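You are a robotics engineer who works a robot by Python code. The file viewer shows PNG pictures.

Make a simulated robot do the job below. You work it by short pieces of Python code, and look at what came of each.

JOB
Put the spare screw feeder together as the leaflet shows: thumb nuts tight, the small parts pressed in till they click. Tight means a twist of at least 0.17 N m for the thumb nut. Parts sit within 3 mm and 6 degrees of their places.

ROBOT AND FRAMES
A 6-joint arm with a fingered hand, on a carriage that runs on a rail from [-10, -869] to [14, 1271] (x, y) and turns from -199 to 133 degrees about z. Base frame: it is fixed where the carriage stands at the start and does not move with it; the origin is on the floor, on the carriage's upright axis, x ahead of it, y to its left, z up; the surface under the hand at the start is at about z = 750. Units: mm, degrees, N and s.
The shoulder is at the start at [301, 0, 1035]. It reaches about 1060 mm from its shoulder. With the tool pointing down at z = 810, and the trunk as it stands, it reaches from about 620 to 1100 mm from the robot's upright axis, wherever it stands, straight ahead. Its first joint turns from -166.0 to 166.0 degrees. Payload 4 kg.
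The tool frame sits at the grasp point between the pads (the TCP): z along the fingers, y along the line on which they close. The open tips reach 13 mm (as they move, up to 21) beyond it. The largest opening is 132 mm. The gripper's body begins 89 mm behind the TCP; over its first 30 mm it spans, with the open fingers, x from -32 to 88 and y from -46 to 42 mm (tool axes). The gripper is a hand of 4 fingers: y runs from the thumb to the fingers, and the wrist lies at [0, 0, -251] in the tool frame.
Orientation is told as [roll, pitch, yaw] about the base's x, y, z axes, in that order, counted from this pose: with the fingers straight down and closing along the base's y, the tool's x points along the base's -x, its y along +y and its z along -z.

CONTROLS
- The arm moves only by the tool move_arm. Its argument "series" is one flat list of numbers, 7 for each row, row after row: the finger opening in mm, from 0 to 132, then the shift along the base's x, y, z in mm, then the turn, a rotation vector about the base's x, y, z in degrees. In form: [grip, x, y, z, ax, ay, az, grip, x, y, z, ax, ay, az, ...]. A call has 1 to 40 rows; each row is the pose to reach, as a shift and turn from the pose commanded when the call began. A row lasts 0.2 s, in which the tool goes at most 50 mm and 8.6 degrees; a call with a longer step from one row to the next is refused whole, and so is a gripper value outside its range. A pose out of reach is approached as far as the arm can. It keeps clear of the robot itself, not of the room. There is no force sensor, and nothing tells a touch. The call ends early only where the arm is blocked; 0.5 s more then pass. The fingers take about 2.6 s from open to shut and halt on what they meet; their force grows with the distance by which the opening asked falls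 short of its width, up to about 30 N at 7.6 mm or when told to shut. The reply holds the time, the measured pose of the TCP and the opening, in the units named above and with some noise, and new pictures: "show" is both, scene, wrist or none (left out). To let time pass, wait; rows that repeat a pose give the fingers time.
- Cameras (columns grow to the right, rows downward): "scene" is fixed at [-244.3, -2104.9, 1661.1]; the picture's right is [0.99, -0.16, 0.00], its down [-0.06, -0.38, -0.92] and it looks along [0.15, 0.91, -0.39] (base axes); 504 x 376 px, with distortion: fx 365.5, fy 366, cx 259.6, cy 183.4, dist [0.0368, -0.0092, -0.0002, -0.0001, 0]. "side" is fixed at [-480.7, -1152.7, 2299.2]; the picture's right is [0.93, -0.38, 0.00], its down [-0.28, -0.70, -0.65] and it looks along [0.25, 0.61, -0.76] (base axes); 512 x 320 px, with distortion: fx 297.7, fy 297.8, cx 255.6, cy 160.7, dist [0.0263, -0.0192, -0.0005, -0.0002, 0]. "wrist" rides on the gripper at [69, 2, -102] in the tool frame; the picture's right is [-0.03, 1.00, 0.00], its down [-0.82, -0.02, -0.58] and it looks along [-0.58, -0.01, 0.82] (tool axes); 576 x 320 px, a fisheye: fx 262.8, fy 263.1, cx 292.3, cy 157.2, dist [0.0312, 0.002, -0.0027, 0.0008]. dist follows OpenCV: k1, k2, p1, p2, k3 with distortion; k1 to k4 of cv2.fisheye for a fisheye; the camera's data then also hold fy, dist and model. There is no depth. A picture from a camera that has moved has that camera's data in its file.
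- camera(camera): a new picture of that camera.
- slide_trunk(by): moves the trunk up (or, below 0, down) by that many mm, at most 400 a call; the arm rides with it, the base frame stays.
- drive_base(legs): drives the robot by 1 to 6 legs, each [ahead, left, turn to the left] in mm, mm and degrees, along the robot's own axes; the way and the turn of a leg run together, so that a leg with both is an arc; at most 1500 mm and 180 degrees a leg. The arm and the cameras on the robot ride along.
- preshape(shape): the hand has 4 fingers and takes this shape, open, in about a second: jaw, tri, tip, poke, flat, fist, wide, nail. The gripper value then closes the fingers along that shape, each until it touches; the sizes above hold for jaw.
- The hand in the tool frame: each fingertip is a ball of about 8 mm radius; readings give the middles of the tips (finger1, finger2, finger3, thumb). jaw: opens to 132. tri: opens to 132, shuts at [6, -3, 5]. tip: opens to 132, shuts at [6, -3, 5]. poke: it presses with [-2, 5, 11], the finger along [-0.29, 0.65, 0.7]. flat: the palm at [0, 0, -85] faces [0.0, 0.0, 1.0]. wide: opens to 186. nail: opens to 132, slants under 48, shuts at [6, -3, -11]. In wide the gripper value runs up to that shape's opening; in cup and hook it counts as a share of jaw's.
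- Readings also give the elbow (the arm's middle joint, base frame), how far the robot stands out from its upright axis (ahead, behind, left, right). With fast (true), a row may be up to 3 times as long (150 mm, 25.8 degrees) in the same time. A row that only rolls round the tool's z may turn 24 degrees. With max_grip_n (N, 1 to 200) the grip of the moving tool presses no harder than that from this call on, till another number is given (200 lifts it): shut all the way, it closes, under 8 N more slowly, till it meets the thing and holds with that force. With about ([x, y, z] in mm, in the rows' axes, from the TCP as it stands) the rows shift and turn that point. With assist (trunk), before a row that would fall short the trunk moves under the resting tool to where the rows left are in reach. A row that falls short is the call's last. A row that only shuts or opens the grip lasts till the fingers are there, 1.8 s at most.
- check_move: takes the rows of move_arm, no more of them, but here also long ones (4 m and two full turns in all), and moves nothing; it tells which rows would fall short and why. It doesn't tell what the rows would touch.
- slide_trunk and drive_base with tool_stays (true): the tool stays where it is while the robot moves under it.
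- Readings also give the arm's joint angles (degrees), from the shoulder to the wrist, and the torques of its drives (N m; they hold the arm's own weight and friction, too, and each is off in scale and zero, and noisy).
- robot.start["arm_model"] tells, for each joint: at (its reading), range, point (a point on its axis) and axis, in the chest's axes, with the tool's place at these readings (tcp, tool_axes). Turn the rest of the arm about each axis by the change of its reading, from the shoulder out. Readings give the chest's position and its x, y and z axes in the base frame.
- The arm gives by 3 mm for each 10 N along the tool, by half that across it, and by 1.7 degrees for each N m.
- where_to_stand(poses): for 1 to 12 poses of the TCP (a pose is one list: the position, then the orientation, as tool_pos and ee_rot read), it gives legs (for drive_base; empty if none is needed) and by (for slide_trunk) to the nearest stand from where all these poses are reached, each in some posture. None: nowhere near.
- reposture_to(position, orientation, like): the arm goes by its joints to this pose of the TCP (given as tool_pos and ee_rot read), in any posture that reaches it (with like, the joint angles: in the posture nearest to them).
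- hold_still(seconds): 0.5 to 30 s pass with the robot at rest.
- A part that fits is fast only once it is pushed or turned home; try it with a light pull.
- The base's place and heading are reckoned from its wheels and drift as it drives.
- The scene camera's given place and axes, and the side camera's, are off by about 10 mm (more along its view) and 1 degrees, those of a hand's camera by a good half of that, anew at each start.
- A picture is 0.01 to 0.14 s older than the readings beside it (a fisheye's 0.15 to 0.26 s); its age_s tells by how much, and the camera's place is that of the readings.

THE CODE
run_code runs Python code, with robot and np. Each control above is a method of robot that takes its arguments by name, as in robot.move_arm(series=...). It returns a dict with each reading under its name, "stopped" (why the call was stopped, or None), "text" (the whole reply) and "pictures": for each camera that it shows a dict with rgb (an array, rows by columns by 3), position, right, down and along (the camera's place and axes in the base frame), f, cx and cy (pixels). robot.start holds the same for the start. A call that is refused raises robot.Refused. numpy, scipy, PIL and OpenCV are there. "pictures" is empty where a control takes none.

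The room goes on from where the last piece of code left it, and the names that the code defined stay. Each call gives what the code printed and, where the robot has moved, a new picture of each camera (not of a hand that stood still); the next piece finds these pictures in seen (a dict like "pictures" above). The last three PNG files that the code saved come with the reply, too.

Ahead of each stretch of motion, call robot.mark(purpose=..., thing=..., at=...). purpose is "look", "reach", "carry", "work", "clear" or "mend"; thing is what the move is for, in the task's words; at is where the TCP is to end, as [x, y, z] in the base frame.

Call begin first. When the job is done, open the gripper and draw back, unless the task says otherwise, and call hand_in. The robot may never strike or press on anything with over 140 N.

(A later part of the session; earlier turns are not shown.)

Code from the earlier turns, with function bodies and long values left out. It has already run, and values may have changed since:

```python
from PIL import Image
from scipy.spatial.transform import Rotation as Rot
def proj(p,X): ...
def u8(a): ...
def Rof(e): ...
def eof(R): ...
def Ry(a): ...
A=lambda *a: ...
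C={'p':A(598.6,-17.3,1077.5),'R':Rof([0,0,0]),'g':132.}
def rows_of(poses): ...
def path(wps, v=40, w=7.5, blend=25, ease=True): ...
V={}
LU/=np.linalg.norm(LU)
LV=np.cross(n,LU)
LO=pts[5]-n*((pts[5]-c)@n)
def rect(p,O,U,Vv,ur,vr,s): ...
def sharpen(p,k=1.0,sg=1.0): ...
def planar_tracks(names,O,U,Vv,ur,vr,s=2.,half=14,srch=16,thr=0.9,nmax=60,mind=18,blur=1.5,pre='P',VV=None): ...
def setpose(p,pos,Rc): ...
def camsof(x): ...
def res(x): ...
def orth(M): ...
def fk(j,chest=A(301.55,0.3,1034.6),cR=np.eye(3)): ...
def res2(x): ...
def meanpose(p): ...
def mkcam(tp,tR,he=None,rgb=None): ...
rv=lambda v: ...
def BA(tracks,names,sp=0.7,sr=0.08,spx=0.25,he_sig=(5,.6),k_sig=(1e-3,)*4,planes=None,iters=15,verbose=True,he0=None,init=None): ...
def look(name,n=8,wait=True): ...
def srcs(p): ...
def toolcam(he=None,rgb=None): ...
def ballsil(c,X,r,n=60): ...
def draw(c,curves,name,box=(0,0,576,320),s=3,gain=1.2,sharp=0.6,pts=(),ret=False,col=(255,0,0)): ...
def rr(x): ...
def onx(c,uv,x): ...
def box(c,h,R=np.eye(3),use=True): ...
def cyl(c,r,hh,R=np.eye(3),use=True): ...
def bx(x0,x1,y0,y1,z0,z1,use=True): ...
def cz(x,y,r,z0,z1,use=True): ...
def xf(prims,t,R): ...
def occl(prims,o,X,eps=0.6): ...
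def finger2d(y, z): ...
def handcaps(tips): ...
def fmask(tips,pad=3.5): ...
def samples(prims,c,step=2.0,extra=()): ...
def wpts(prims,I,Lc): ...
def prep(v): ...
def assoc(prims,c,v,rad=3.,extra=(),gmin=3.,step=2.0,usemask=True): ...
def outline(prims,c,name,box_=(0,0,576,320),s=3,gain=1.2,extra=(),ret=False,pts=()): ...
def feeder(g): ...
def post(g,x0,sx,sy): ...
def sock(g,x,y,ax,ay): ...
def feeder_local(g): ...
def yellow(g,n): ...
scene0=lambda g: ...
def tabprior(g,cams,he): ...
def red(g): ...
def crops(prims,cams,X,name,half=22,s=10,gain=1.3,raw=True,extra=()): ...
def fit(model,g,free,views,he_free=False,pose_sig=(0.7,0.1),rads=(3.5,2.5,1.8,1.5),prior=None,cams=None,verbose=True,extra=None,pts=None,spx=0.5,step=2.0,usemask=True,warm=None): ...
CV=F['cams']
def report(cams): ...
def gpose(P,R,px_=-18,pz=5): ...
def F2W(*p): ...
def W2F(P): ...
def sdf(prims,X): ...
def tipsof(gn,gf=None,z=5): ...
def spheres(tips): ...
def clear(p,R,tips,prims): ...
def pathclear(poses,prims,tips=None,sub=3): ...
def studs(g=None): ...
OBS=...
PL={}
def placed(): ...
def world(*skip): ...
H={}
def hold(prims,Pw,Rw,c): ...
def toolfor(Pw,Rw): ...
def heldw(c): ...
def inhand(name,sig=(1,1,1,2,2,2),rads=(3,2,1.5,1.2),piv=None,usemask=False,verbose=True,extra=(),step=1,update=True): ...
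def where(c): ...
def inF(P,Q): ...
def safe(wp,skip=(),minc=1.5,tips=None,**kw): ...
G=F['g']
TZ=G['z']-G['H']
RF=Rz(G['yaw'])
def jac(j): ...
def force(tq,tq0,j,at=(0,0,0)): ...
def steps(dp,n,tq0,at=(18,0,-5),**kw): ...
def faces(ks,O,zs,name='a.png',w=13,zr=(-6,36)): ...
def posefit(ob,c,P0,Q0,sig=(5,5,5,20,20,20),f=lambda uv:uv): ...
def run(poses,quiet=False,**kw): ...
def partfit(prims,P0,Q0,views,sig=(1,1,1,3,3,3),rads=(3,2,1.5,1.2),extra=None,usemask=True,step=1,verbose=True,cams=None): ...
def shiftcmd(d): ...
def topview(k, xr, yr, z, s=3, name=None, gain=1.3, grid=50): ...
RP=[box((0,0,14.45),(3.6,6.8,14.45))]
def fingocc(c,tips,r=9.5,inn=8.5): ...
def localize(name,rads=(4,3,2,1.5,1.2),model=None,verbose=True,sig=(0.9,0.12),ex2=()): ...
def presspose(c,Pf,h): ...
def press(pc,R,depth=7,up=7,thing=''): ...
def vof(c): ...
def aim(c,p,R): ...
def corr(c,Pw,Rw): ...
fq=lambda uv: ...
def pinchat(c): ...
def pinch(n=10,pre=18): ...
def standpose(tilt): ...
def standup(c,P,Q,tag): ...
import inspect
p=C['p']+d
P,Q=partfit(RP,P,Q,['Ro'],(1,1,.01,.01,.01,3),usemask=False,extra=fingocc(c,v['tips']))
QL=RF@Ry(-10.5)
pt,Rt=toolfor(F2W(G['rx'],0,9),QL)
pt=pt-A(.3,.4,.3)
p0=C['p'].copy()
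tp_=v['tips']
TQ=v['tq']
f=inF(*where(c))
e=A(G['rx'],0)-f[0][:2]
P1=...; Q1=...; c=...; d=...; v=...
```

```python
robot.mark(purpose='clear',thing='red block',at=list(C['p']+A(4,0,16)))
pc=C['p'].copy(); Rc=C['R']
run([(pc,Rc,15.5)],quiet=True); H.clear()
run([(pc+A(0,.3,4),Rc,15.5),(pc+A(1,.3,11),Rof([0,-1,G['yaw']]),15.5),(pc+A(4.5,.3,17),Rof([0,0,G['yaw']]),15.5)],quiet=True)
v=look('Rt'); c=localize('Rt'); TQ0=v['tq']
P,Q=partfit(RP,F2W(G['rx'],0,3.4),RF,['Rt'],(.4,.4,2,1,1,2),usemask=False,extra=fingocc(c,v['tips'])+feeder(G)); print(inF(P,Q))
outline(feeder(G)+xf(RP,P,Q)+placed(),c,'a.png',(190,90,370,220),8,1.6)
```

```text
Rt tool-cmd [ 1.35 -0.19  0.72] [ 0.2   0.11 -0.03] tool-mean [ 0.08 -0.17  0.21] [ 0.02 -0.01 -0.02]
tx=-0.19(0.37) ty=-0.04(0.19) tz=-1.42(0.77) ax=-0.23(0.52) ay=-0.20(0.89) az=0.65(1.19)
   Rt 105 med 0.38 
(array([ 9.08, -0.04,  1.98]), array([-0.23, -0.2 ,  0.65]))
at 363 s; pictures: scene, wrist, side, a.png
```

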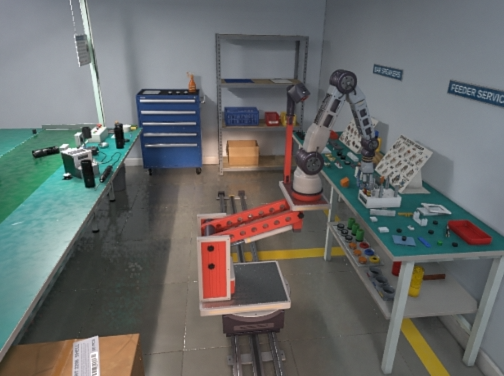

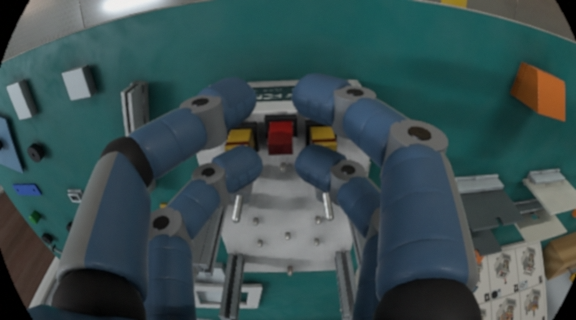

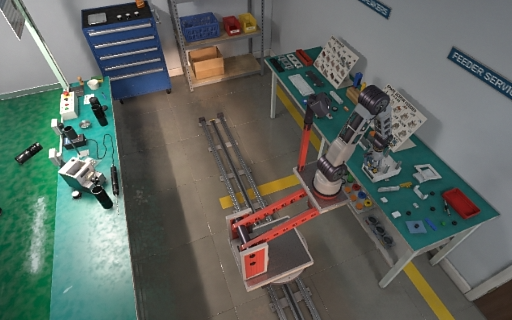

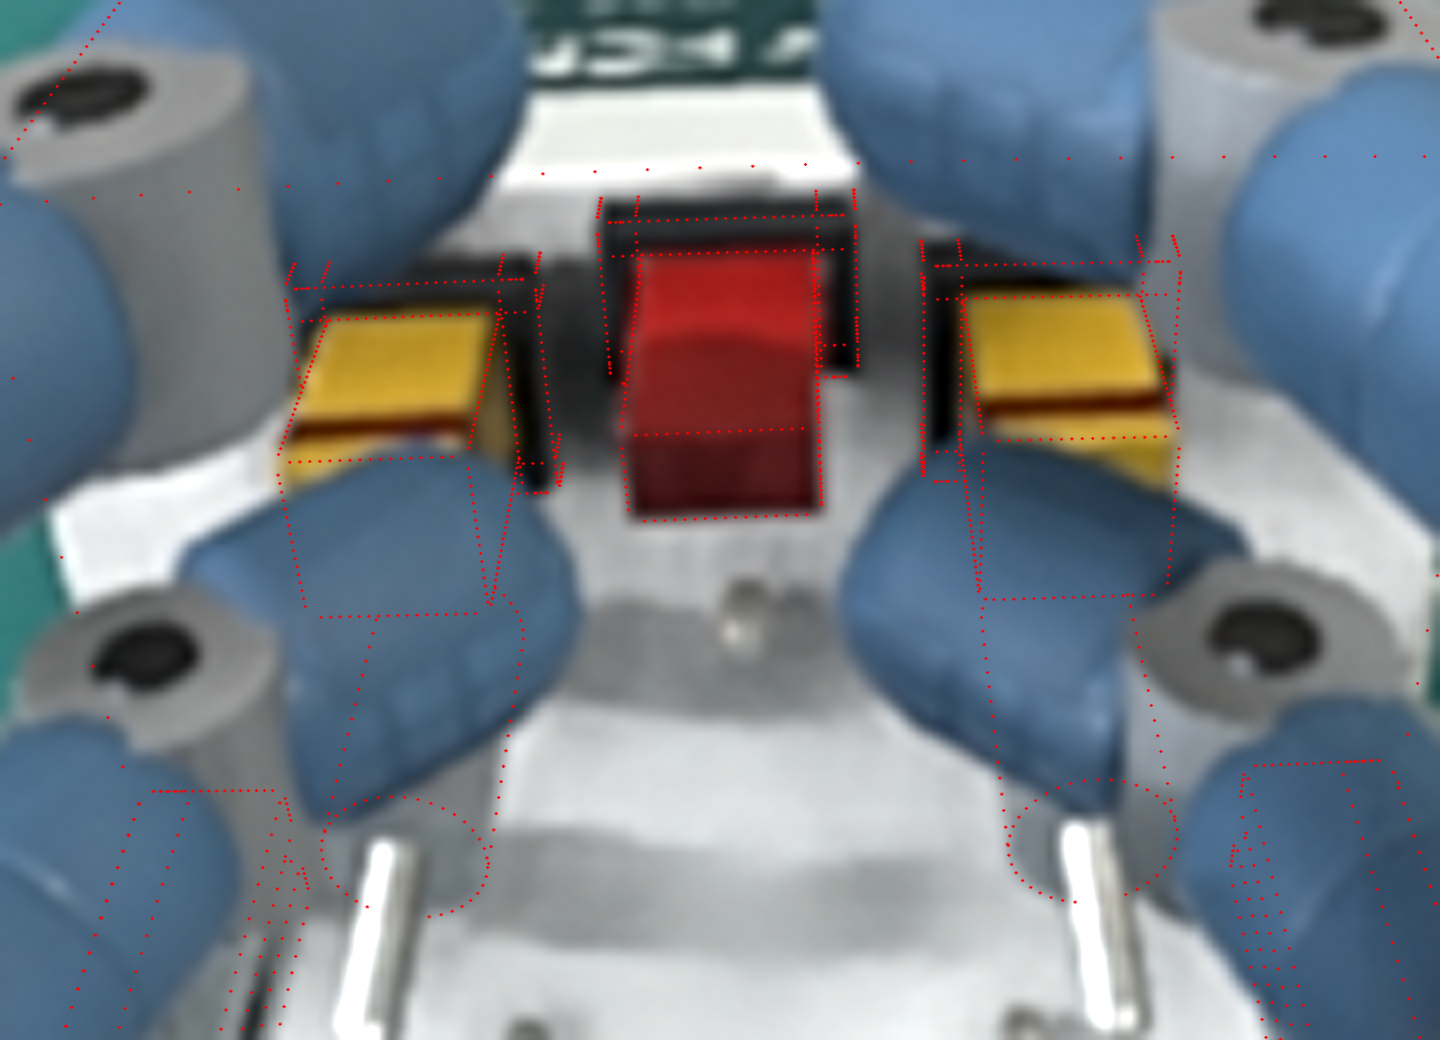

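```python
faces(['Z5','Z9','Rt'],F2W(9.75,25.8,0),(5.4,18.87,21.65),'b.png'); faces(['Yk','Rt'],F2W(9.75,-25.8,0),(5.4,18.87,21.65),'c.png')
pc,Rc=presspose(c,(G['rx'],0),31); pc=pc+A(.3,-.2,.2); print(pc,C['p'])
robot.mark(purpose='reach',thing='red block',at=list(pc))
run([(pc+A(0,0,6),Rc,0)],quiet=True,max_grip_n=200)
v=look('Ru'); c=localize('Ru'); TQ0=v['tq']; print(W2F(pinchat(c)),v['tips'])
```

```text
[ 634.56 -296.06  854.07] [ 634.26 -296.63  859.46]
Ru tool-cmd [0.89 0.26 0.2 ] [ 0.4   0.19 -0.01] tool-mean [ 0.05 -0.18 -0.05] [0.04 0.02 0.02]
[ 9.09  0.27 45.15] [[18.0, 5.9, 5.9], [-17.5, 5.7, 6.2], [-17.4, -6.2, 5.7], [17.5, -4.8, 5.8]]
at 364 s; pictures: scene, wrist, side, b.png, c.png
```

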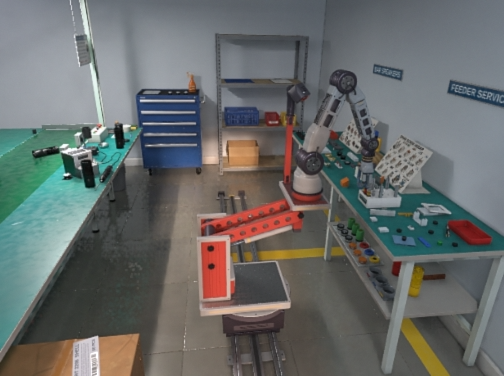

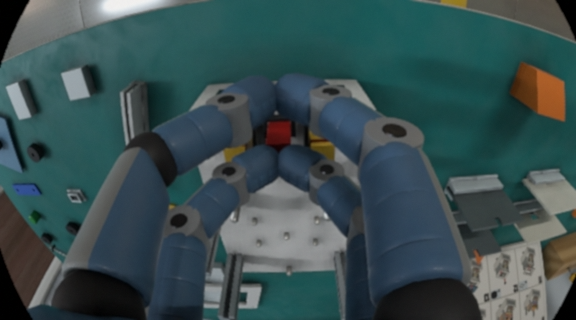

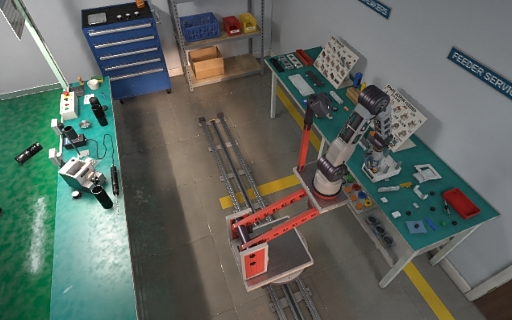

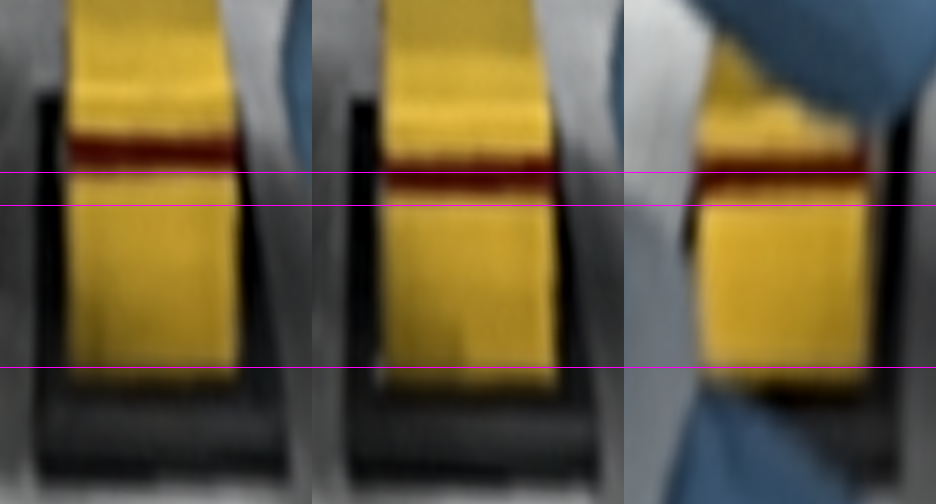

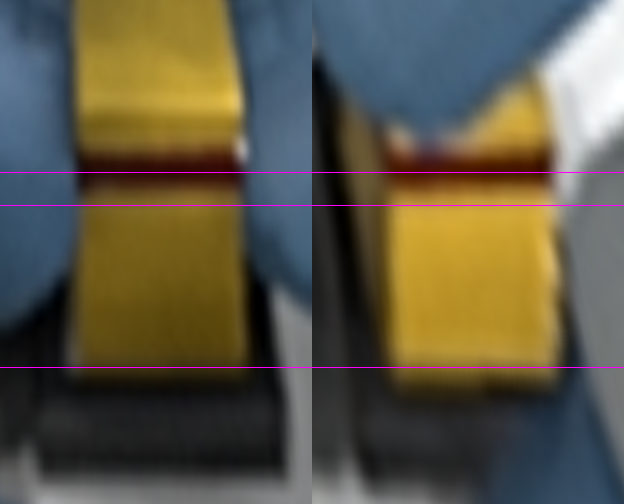

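```python
pc=C['p']+A(.1,-.2,-5.5); Rc=C['R']
r=press(pc,Rc,8.5,thing='red block')
robot.mark(purpose='clear',thing='red block',at=list(pc+A(0,0,8)))
run([(pc+A(0,0,z),Rc,g) for z,g in((-3,0),(3,0),(7,0))],quiet=True)
run([(pc+A(0,0,10),Rc,11),(pc+A(0,0,12),Rc,22)],quiet=True)
v=look('Rv'); c=localize('Rv')
P,Q=partfit(RP,F2W(G['rx'],0,1),RF,['Rv'],(.4,.4,2,1,1,2),usemask=False,extra=fingocc(c,v['tips'])+feeder(G)); print(inF(P,Q))
faces(['Rt','Rv'],F2W(5.66,0,0),(5.4,28.9,31),'a.png',zr=(-6,46))
```

```text
red block [0.64 0.36 5.83] [-2.88  0.22 13.25]
Rv tool-cmd [0.84 0.6  0.15] [ 0.38  0.19 -0.03] tool-mean [ 0.24 -0.03  0.05] [ 0.03  0.02 -0.02]
tx=-0.18(0.37) ty=0.01(0.16) tz=0.02(0.81) ax=0.05(0.43) ay=-0.32(0.89) az=0.49(1.18)
   Rv 118 med 0.33 
(array([9.08, 0.01, 1.02]), array([ 0.06, -0.32,  0.49]))
at 368 s; pictures: scene, wrist, side, a.png
```

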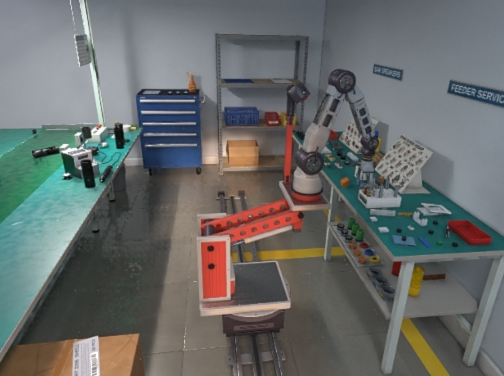

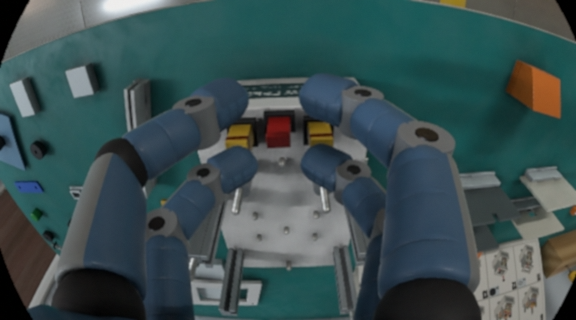

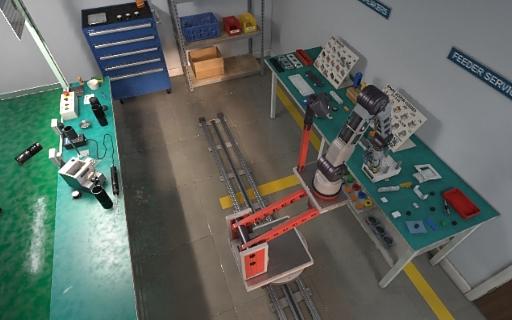

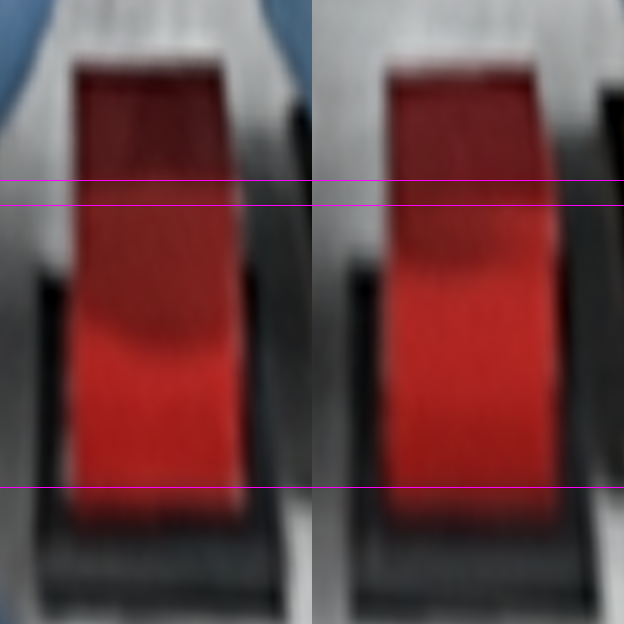

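```python
def edgez(k,x,zr=(22,40),y0=0,w=4):
    im=rect(CV[k]['rgb'],) if False else rect(CV[k],F2W(x,y0,0),RF@A(0,-1,0),A(0,0,1),(-w,w),zr,12)
    pr=np.asarray(im,float).mean(1); g=np.linalg.norm(np.gradient(pr,axis=0),axis=1); i=g.argmax(); s=slice(max(0,i-12),i+13); ww=np.maximum(g[s]-g[i]*.4,0)
    return zr[1]-((np.arange(len(g))[s]*ww).sum()/ww.sum()+.5)/12
for k in['Rg','Ri','Rt','Rv']: print(k,W2F(CV[k]['position']),round(edgez(k,12.86),2))
faces(['Rg','Ri','Rt','Rv'],F2W(12.86,0,0),(28.9,31),'a.png',zr=(-12,40))
```

```text
Rg [-71.14   6.49 149.26] 30.09
Ri [-72.43   6.07 154.1 ] 30.15
Rt [-72.31   7.49 152.54] 30.28
Rv [-72.48   8.65 159.05] 29.38
at 368 s; pictures: a.png
```

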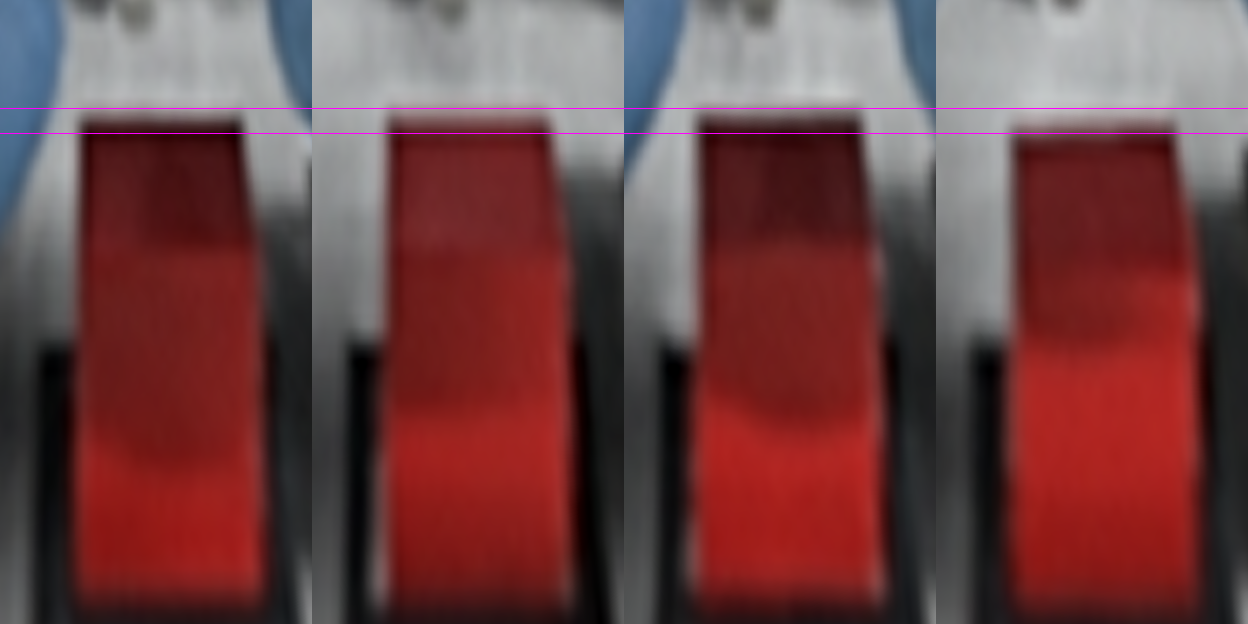

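```python
PL['red']=xf(RP,F2W(G['rx'],0,.3),RF)
print(list(CV.keys()))
ks=['Rv','Yl','Yg','A3']
row=[]
for k in ks:
    im=rect(sharpen(CV[k]),F2W(0,0,0),RF@A(0,-1,0),RF@A(1,0,0),(-66,66),(30,215),3.6); row.append(u8(im*1.2))
Image.fromarray(np.hstack(row)).save('a.png')
ks=[k for k in ['A1','A2','A3','Ra','Rb','Rn','Ro','Rv','Rt','Yl'] if k in CV]
crops([], [CV[k] for k in ks[:5]], (824,-752,760),'b.png',half=20,s=9)
```

```text
['A1', 'A2', 'A3', 'Y1a', 'Y1b', 'w0', 'Y1c', 'Y1d', 'Y1e', 'Y1f', 'Y1g', 'Y1h', 'Y1i', 'Y1j', 'Y1k', 'Y1l', 'Y1m', 'Y1n', 'Y1o', 'Y1p', 'Y1q', 'Y1r', 'Y1s', 'Y1t', 'Y1u', 'Y1v', 'Y1w', 'Y1x', 'Y1y', 'Y1z', 'Z1', 'Z2', 'Z3', 'Z4', 'Z5', 'Z6', 'Z7', 'Z8', 'Z9', 'Y2a', 'Y2b', 'Y2c', 'Y2d', 'Y2e', 'Y2f', 'Y2g0', 'Y2g1', 'Y2g2', 'Y2h', 'Z10', 'Z11', 'Z12', 'Z130', 'Z131', 'Z132', 'Z14', 'Z15', 'Z16', 'Ra', 'Rb', 'Rc', 'Rd', 'Re', 'Rf', 'Rg', 'Rh', 'Ri', 'Rj', 'Rk', 'Rl', 'Rm', 'Ya', 'Yb', 'Yc', 'Yd', 'Ye', 'Yf', 'Yg', 'Yh', 'Yi', 'Yj', 'Yk', 'Yl', 'Ym', 'Yn', 'Yo', 'Yp', 'Yq', 'Yr', 'Ys', 'Yt', 'Yu', 'Rn', 'Ro', 'Rp', 'Rq', 'Rr', 'Rs', 'Rt', 'Ru', 'Rv']
at 368 s; pictures: a.png, b.png
```

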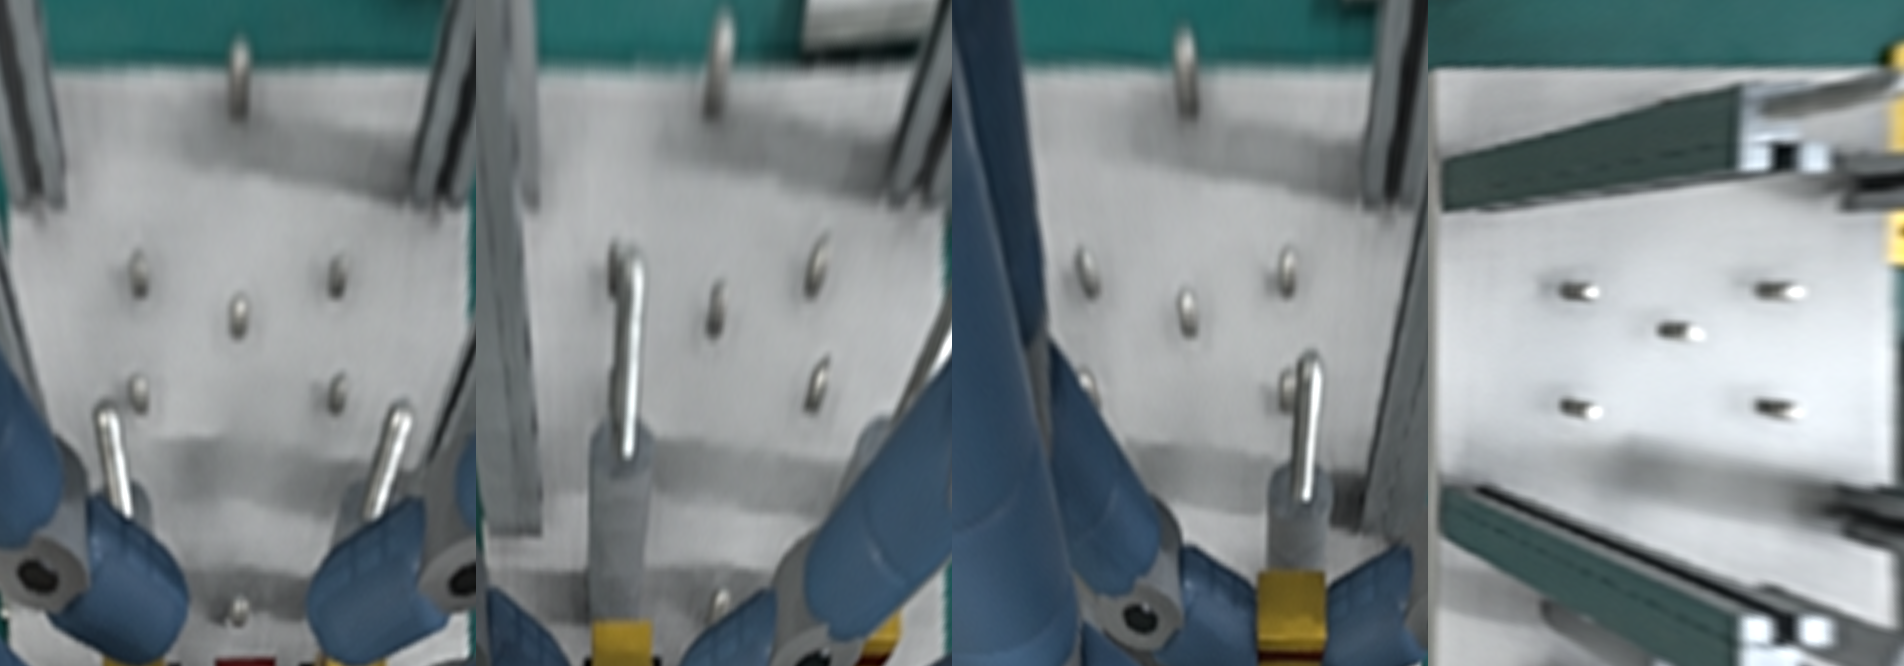

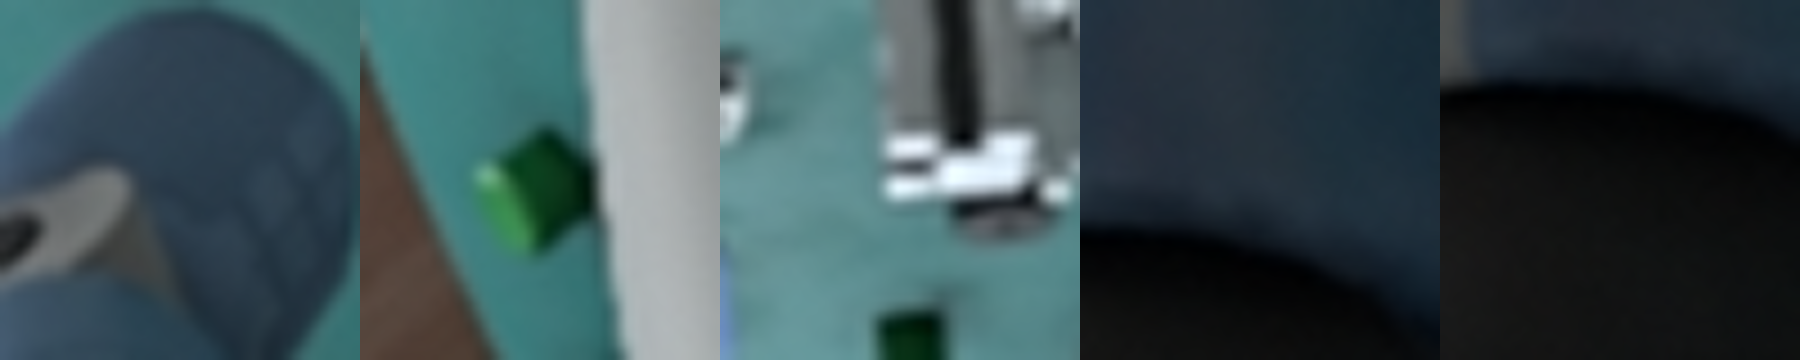

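```python
def pins_l(g):
    P=[cz(g['r1'],0,g['pr'],0,g['ph']),cz(g['r2'],0,g['pr'],0,g['ph']),cz(g['gx'],0,g['gr'],0,g['gh'])]
    for s in(-1,1): P+=[cz(g['w1'],s*g['wy'],g['pr'],0,g['ph']),cz(g['w2'],s*g['wy'],g['pr'],0,g['ph'])]
    return P
def toW(P): return xf(P,F2W(0,0,0),RF)
gp=dict(r1=44,r2=123.5,gx=184,w1=102,w2=134.3,wy=27,pr=2.4,ph=6,gr=2.4,gh=12)
ks=['A3','Rv','Yg','Yr','Yl','Rq','Rn','Rt','A2']
f=fit(lambda g:toW(pins_l(g)),gp,list(gp),ks,cams=CV,rads=(2,1.5,1.2),extra=lambda k:feeder(G)+(placed() if k[0]=='R' else []),step=1,usemask=True); gp=f['g']
crops(toW(pins_l(gp)),[CV[k] for k in ['A3','Rv','Yg','Yl','A2']],F2W(140,0,3),'a.png',half=38,s=5,gain=1.1)
ks=[k for k in CV if 10<proj(CV[k],A(824,-752,760))[0]<566 and 10<proj(CV[k],A(824,-752,760))[1]<310]; print(ks)
crops([], [CV[k] for k in ['A2','Rv','Rq','Yg','Yl']], (824,-752,760),'b.png',half=14,s=12)
im=rect(sharpen(V['L2']),LO,LU,LV,(-170,170),(-110,110),5) if False else None
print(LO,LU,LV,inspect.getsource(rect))
```

```text
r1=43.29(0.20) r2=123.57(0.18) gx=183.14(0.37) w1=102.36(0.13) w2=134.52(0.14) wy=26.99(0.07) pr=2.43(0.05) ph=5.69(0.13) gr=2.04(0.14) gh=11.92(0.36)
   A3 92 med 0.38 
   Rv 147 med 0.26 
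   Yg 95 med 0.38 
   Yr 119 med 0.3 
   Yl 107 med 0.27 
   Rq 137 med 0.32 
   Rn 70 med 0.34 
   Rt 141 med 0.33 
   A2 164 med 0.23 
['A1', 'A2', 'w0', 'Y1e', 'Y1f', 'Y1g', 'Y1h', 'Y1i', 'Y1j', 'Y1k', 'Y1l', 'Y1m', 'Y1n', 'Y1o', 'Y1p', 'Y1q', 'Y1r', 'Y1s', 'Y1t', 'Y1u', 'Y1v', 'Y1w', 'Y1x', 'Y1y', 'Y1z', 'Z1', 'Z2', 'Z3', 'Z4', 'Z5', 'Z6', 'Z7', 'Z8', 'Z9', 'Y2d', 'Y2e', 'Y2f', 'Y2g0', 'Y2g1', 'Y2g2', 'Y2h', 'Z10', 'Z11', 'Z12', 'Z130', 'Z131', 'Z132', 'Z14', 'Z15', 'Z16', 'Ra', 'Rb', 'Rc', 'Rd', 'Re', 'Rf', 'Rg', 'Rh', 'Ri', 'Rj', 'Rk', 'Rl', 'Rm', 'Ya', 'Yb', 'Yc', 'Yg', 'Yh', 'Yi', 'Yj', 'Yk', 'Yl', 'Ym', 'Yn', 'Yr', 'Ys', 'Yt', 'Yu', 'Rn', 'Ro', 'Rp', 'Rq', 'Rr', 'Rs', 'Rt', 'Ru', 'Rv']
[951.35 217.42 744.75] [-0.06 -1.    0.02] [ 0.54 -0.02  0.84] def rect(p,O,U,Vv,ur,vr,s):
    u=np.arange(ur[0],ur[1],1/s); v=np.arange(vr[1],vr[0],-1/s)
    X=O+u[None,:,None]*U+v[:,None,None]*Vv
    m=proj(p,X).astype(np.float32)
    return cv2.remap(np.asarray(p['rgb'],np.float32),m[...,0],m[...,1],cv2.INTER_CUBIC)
at 368 s; pictures: a.png, b.png
```

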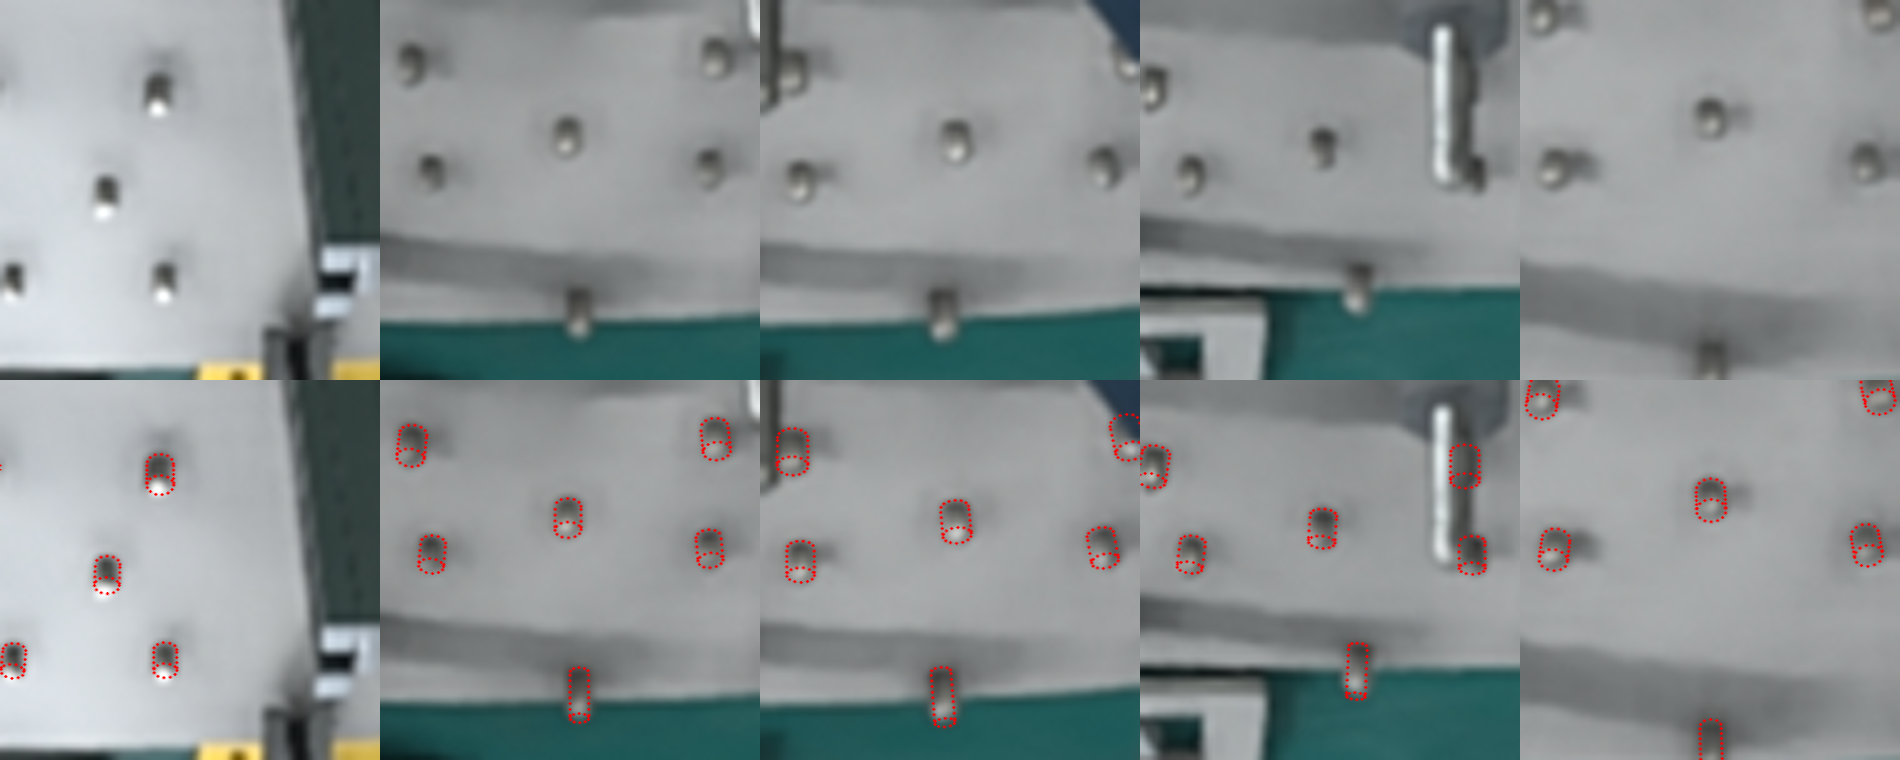

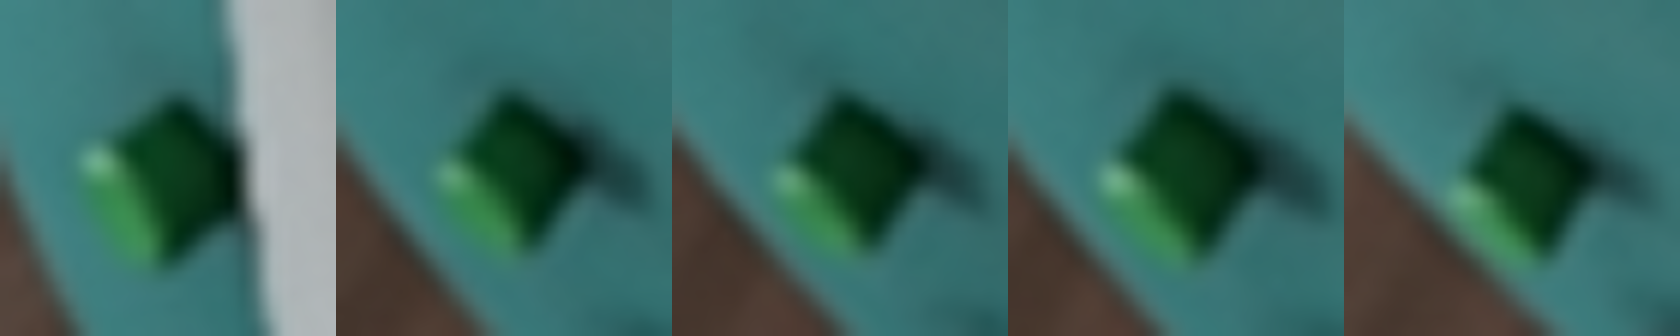

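```python
G.update({k:gp[k] for k in gp})
gk=dict(x=824,y=-752,r=9,h=18)
f=fit(lambda g:[cz(g['x'],g['y'],g['r'],TZ,TZ+g['h'])],gk,list(gk),['A2','Rv','Rq','Yg','Yl','w0'],cams=CV,rads=(3,2,1.5),step=1,usemask=False); gk=f['g']
row=[u8(rect(sharpen(V[k]),LO,LU,LV,(0,420),(0,330),2)*1.1) for k in ['L1','L2']]
row2=[u8(rect(sharpen(V[k]),LO,LU,LV,(0,420),(0,330),2)*1.1) for k in ['L3','L4']]
Image.fromarray(np.vstack([np.hstack(row),np.hstack(row2)])).save('a.png')
```

```text
x=827.02(0.50) y=-757.08(0.90) r=9.33(0.26) h=16.62(0.53)
   A2 35 med 0.23 
   Rv 32 med 0.24 
   Rq 30 med 0.17 
   Yg 34 med 0.17 
   Yl 26 med 0.49 
   w0 19 med 0.35
at 368 s; pictures: a.png
```

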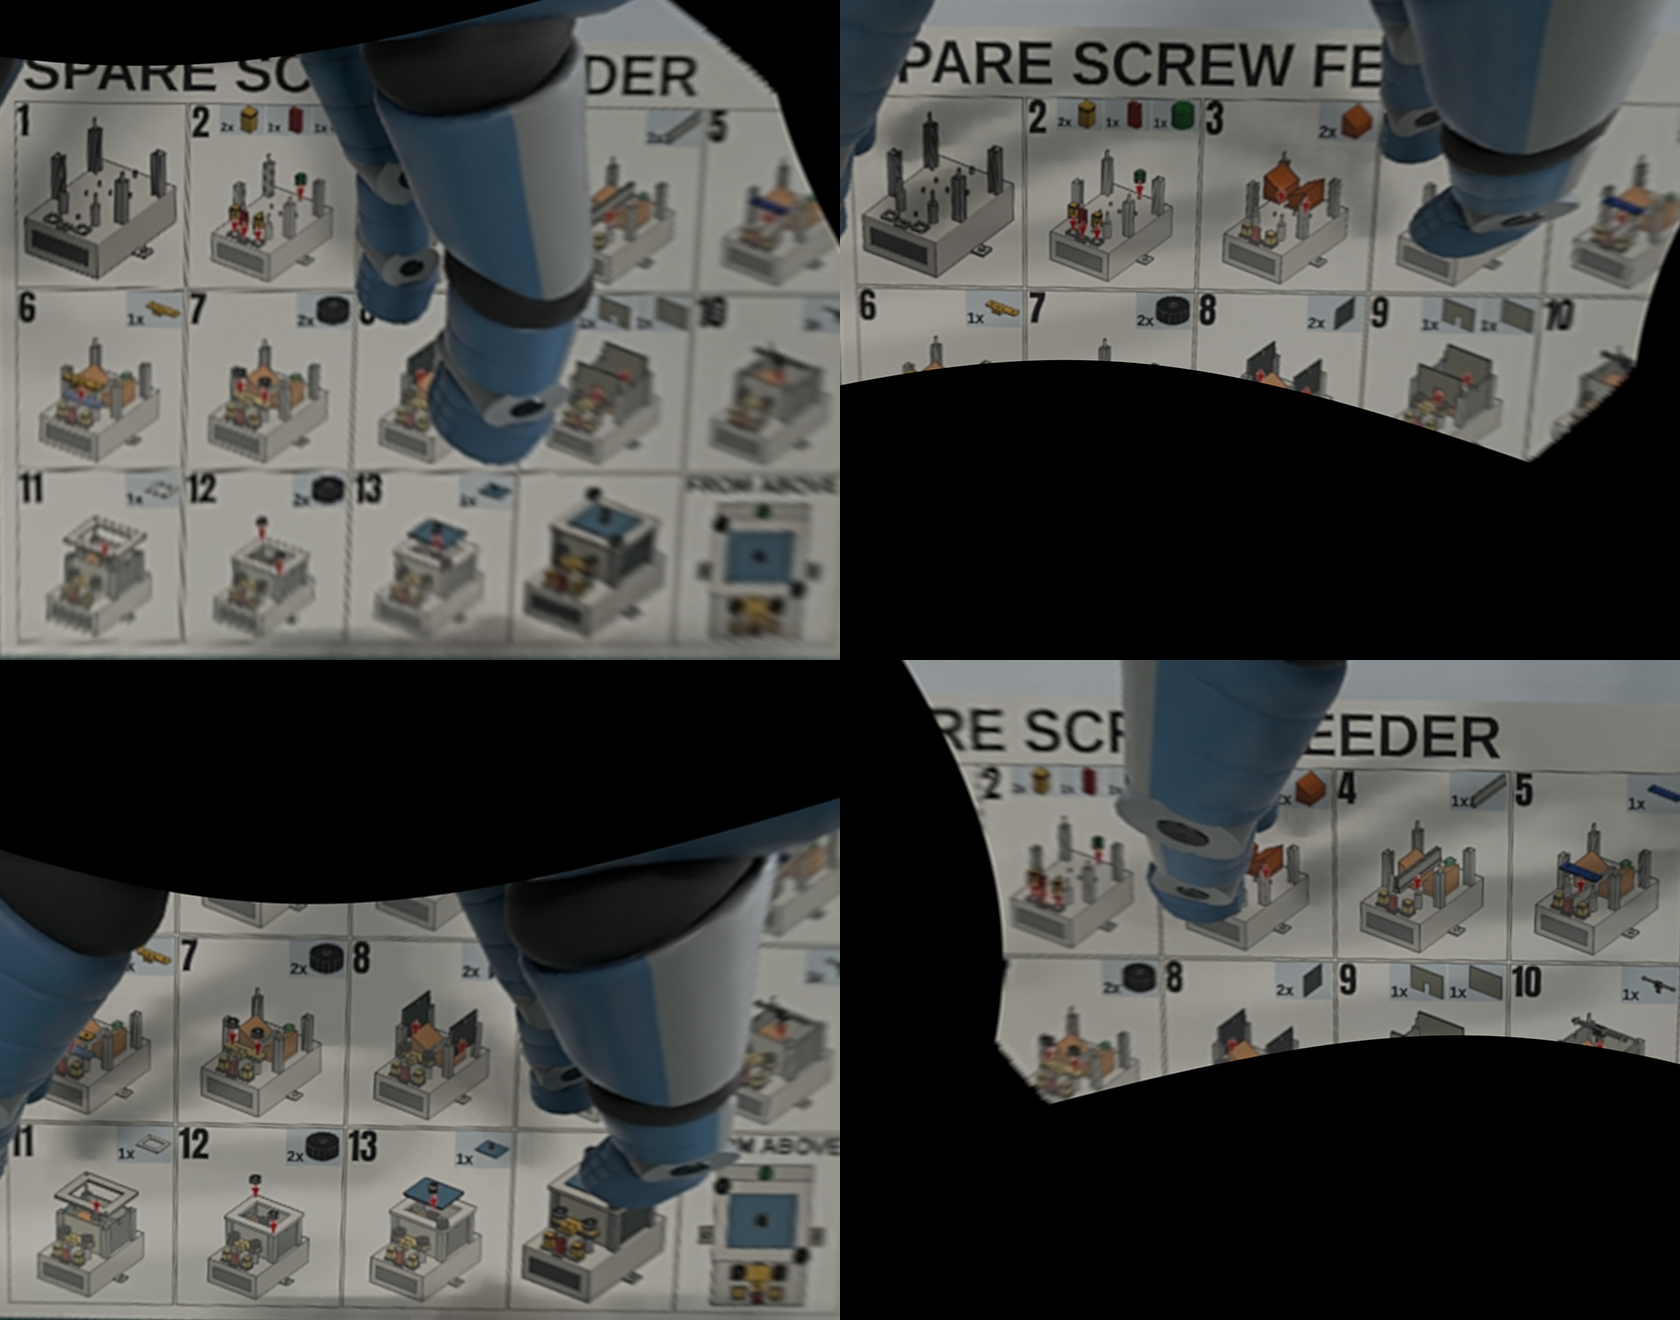

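```python
def Z(k,ur,vr,s): return u8(rect(sharpen(V[k]),LO,LU,LV,ur,vr,s)*1.5)
a=Z('L2',(135,185),(225,285),10); b=Z('L3',(355,405),(40,100),10); d=Z('L5',(355,405),(40,100),10); e=Z('L5b',(355,405),(40,100),10)
Image.fromarray(np.hstack([a,b,d,e])).save('a.png')
Image.fromarray(np.hstack([Z(k,(335,425),(5,105),7) for k in('L3','L5','L5b')])).save('b.png')
```

```text
at 368 s; pictures: a.png, b.png
```

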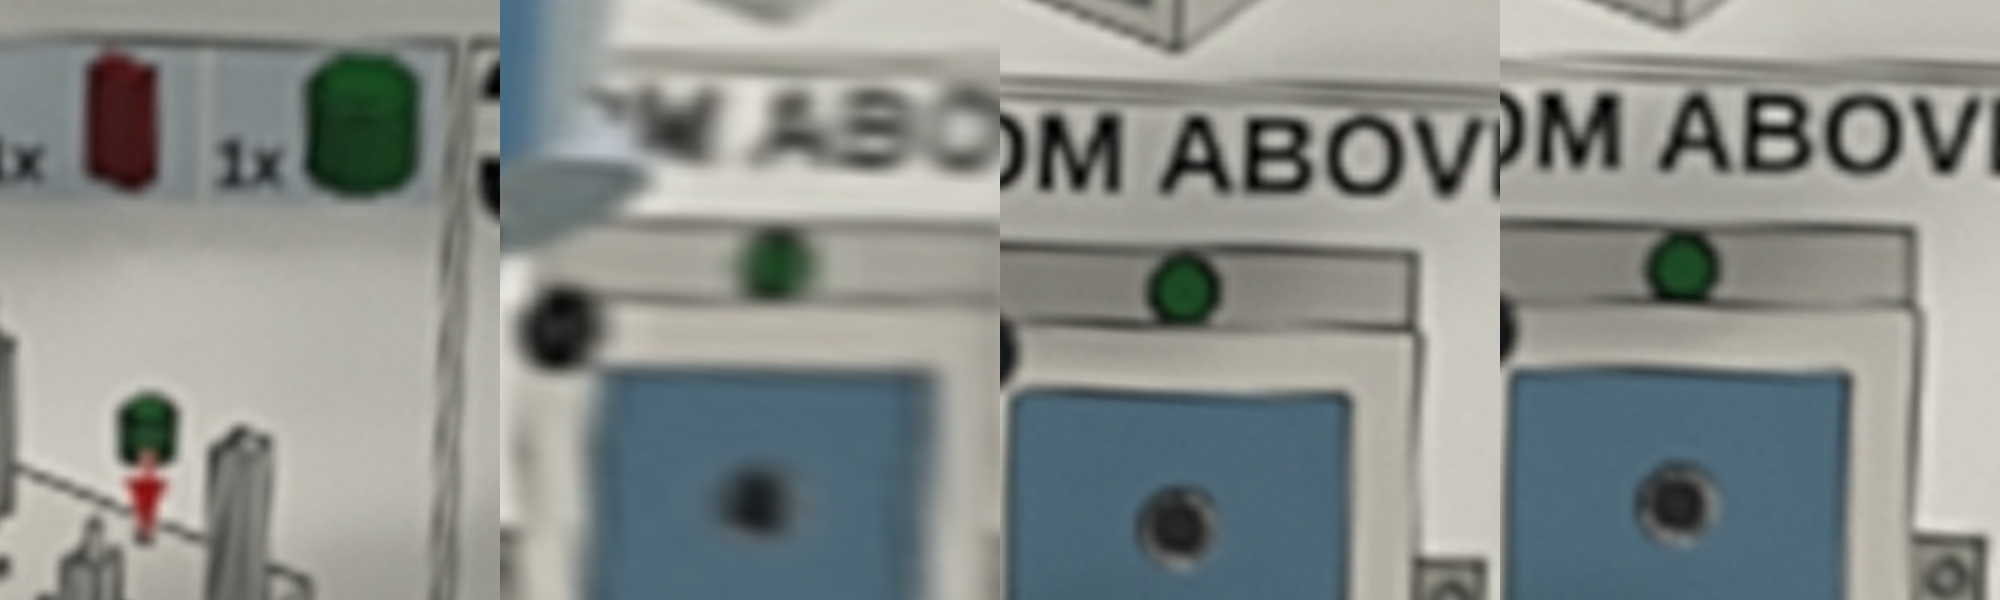

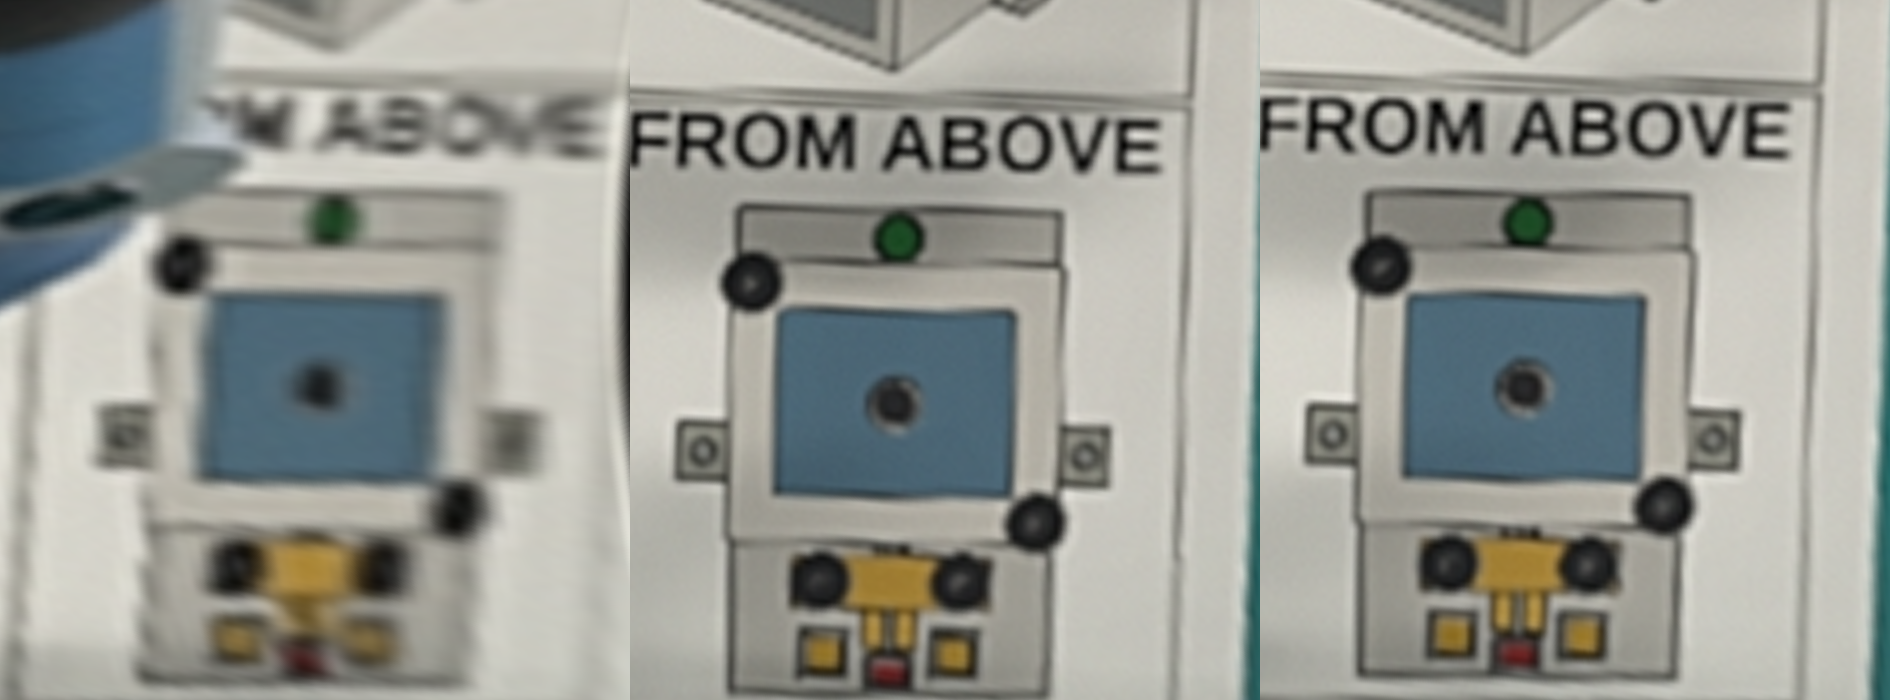

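```python
GP=[cz(0,0,9.2,0,17)]; Pg=A(gk['x'],gk['y'],TZ)
for yw in(-60,-70,-80):
    for pt_ in(10,15,20):
        R_=Rof([0,pt_,yw]); p_=gpose(F2W(G['gx'],0,11),R_)
        print(yw,pt_,[round(clear(p_+A(0,0,dz),R_,tipsof(gn,gf),feeder(G)[1:]+studs())[0],1) for dz,gn,gf in((0,0,16),(0,26,26),(20,0,16),(50,0,16),(50,26,26))])
Rg=Rof([0,15,-45]); pg=gpose(Pg+A(0,0,11),Rg)
print([ (k,round(clear(pg,Rg,tipsof(32),OBS[k])[0],1)) for k in('n0','n1','n2','n3','shim','brush','table')])
wp=[(C['p']+A(0,-20,14),None,None),(A(690,-480,880),Rof([0,8,-15]),32),(pg+A(-14,20,60),Rg,32),(pg+A(0,0,18),Rg,32)]
pp=path(wp); print(pathclear(pp,world()),robot.check_move(series=rows_of(pp))['text'])
```

```text
-60 10 [np.float64(9.6), np.float64(10.1), np.float64(20.3), np.float64(13.0), np.float64(13.6)]
-60 15 [np.float64(12.1), np.float64(12.6), np.float64(21.5), np.float64(13.8), np.float64(14.1)]
-60 20 [np.float64(15.0), np.float64(15.3), np.float64(22.4), np.float64(14.9), np.float64(15.0)]
-70 10 [np.float64(10.0), np.float64(15.7), np.float64(26.4), np.float64(14.8), np.float64(19.4)]
-70 15 [np.float64(12.6), np.float64(17.7), np.float64(27.6), np.float64(15.3), np.float64(19.8)]
-70 20 [np.float64(15.4), np.float64(20.0), np.float64(27.2), np.float64(16.2), np.float64(20.6)]
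-80 10 [np.float64(10.5), np.float64(12.4), np.float64(26.2), np.float64(14.5), np.float64(18.6)]
-80 15 [np.float64(13.0), np.float64(14.8), np.float64(26.8), np.float64(15.0), np.float64(19.0)]
-80 20 [np.float64(15.8), np.float64(17.5), np.float64(26.8), np.float64(15.9), np.float64(19.9)]
[('n0', np.float64(132.8)), ('n1', np.float64(31.4)), ('n2', np.float64(144.4)), ('n3', np.float64(35.4)), ('shim', np.float64(9.9)), ('brush', np.float64(7.5)), ('table', np.float64(3.1))]
(np.float64(8.9), 'row', 15, 'of', 16, 'prim', array([ 824., -752.,  760.]), 'hand', array([-18.,  24.,   5.])) every row is in reach
fingertips at the last pose, as now bent (base frame): [[817.0, -718.0, 789.0], [841.0, -743.0, 780.0], [814.0, -770.0, 779.0], [790.0, -745.0, 789.0]]
at 368 s; pictures: scene, wrist, side
```

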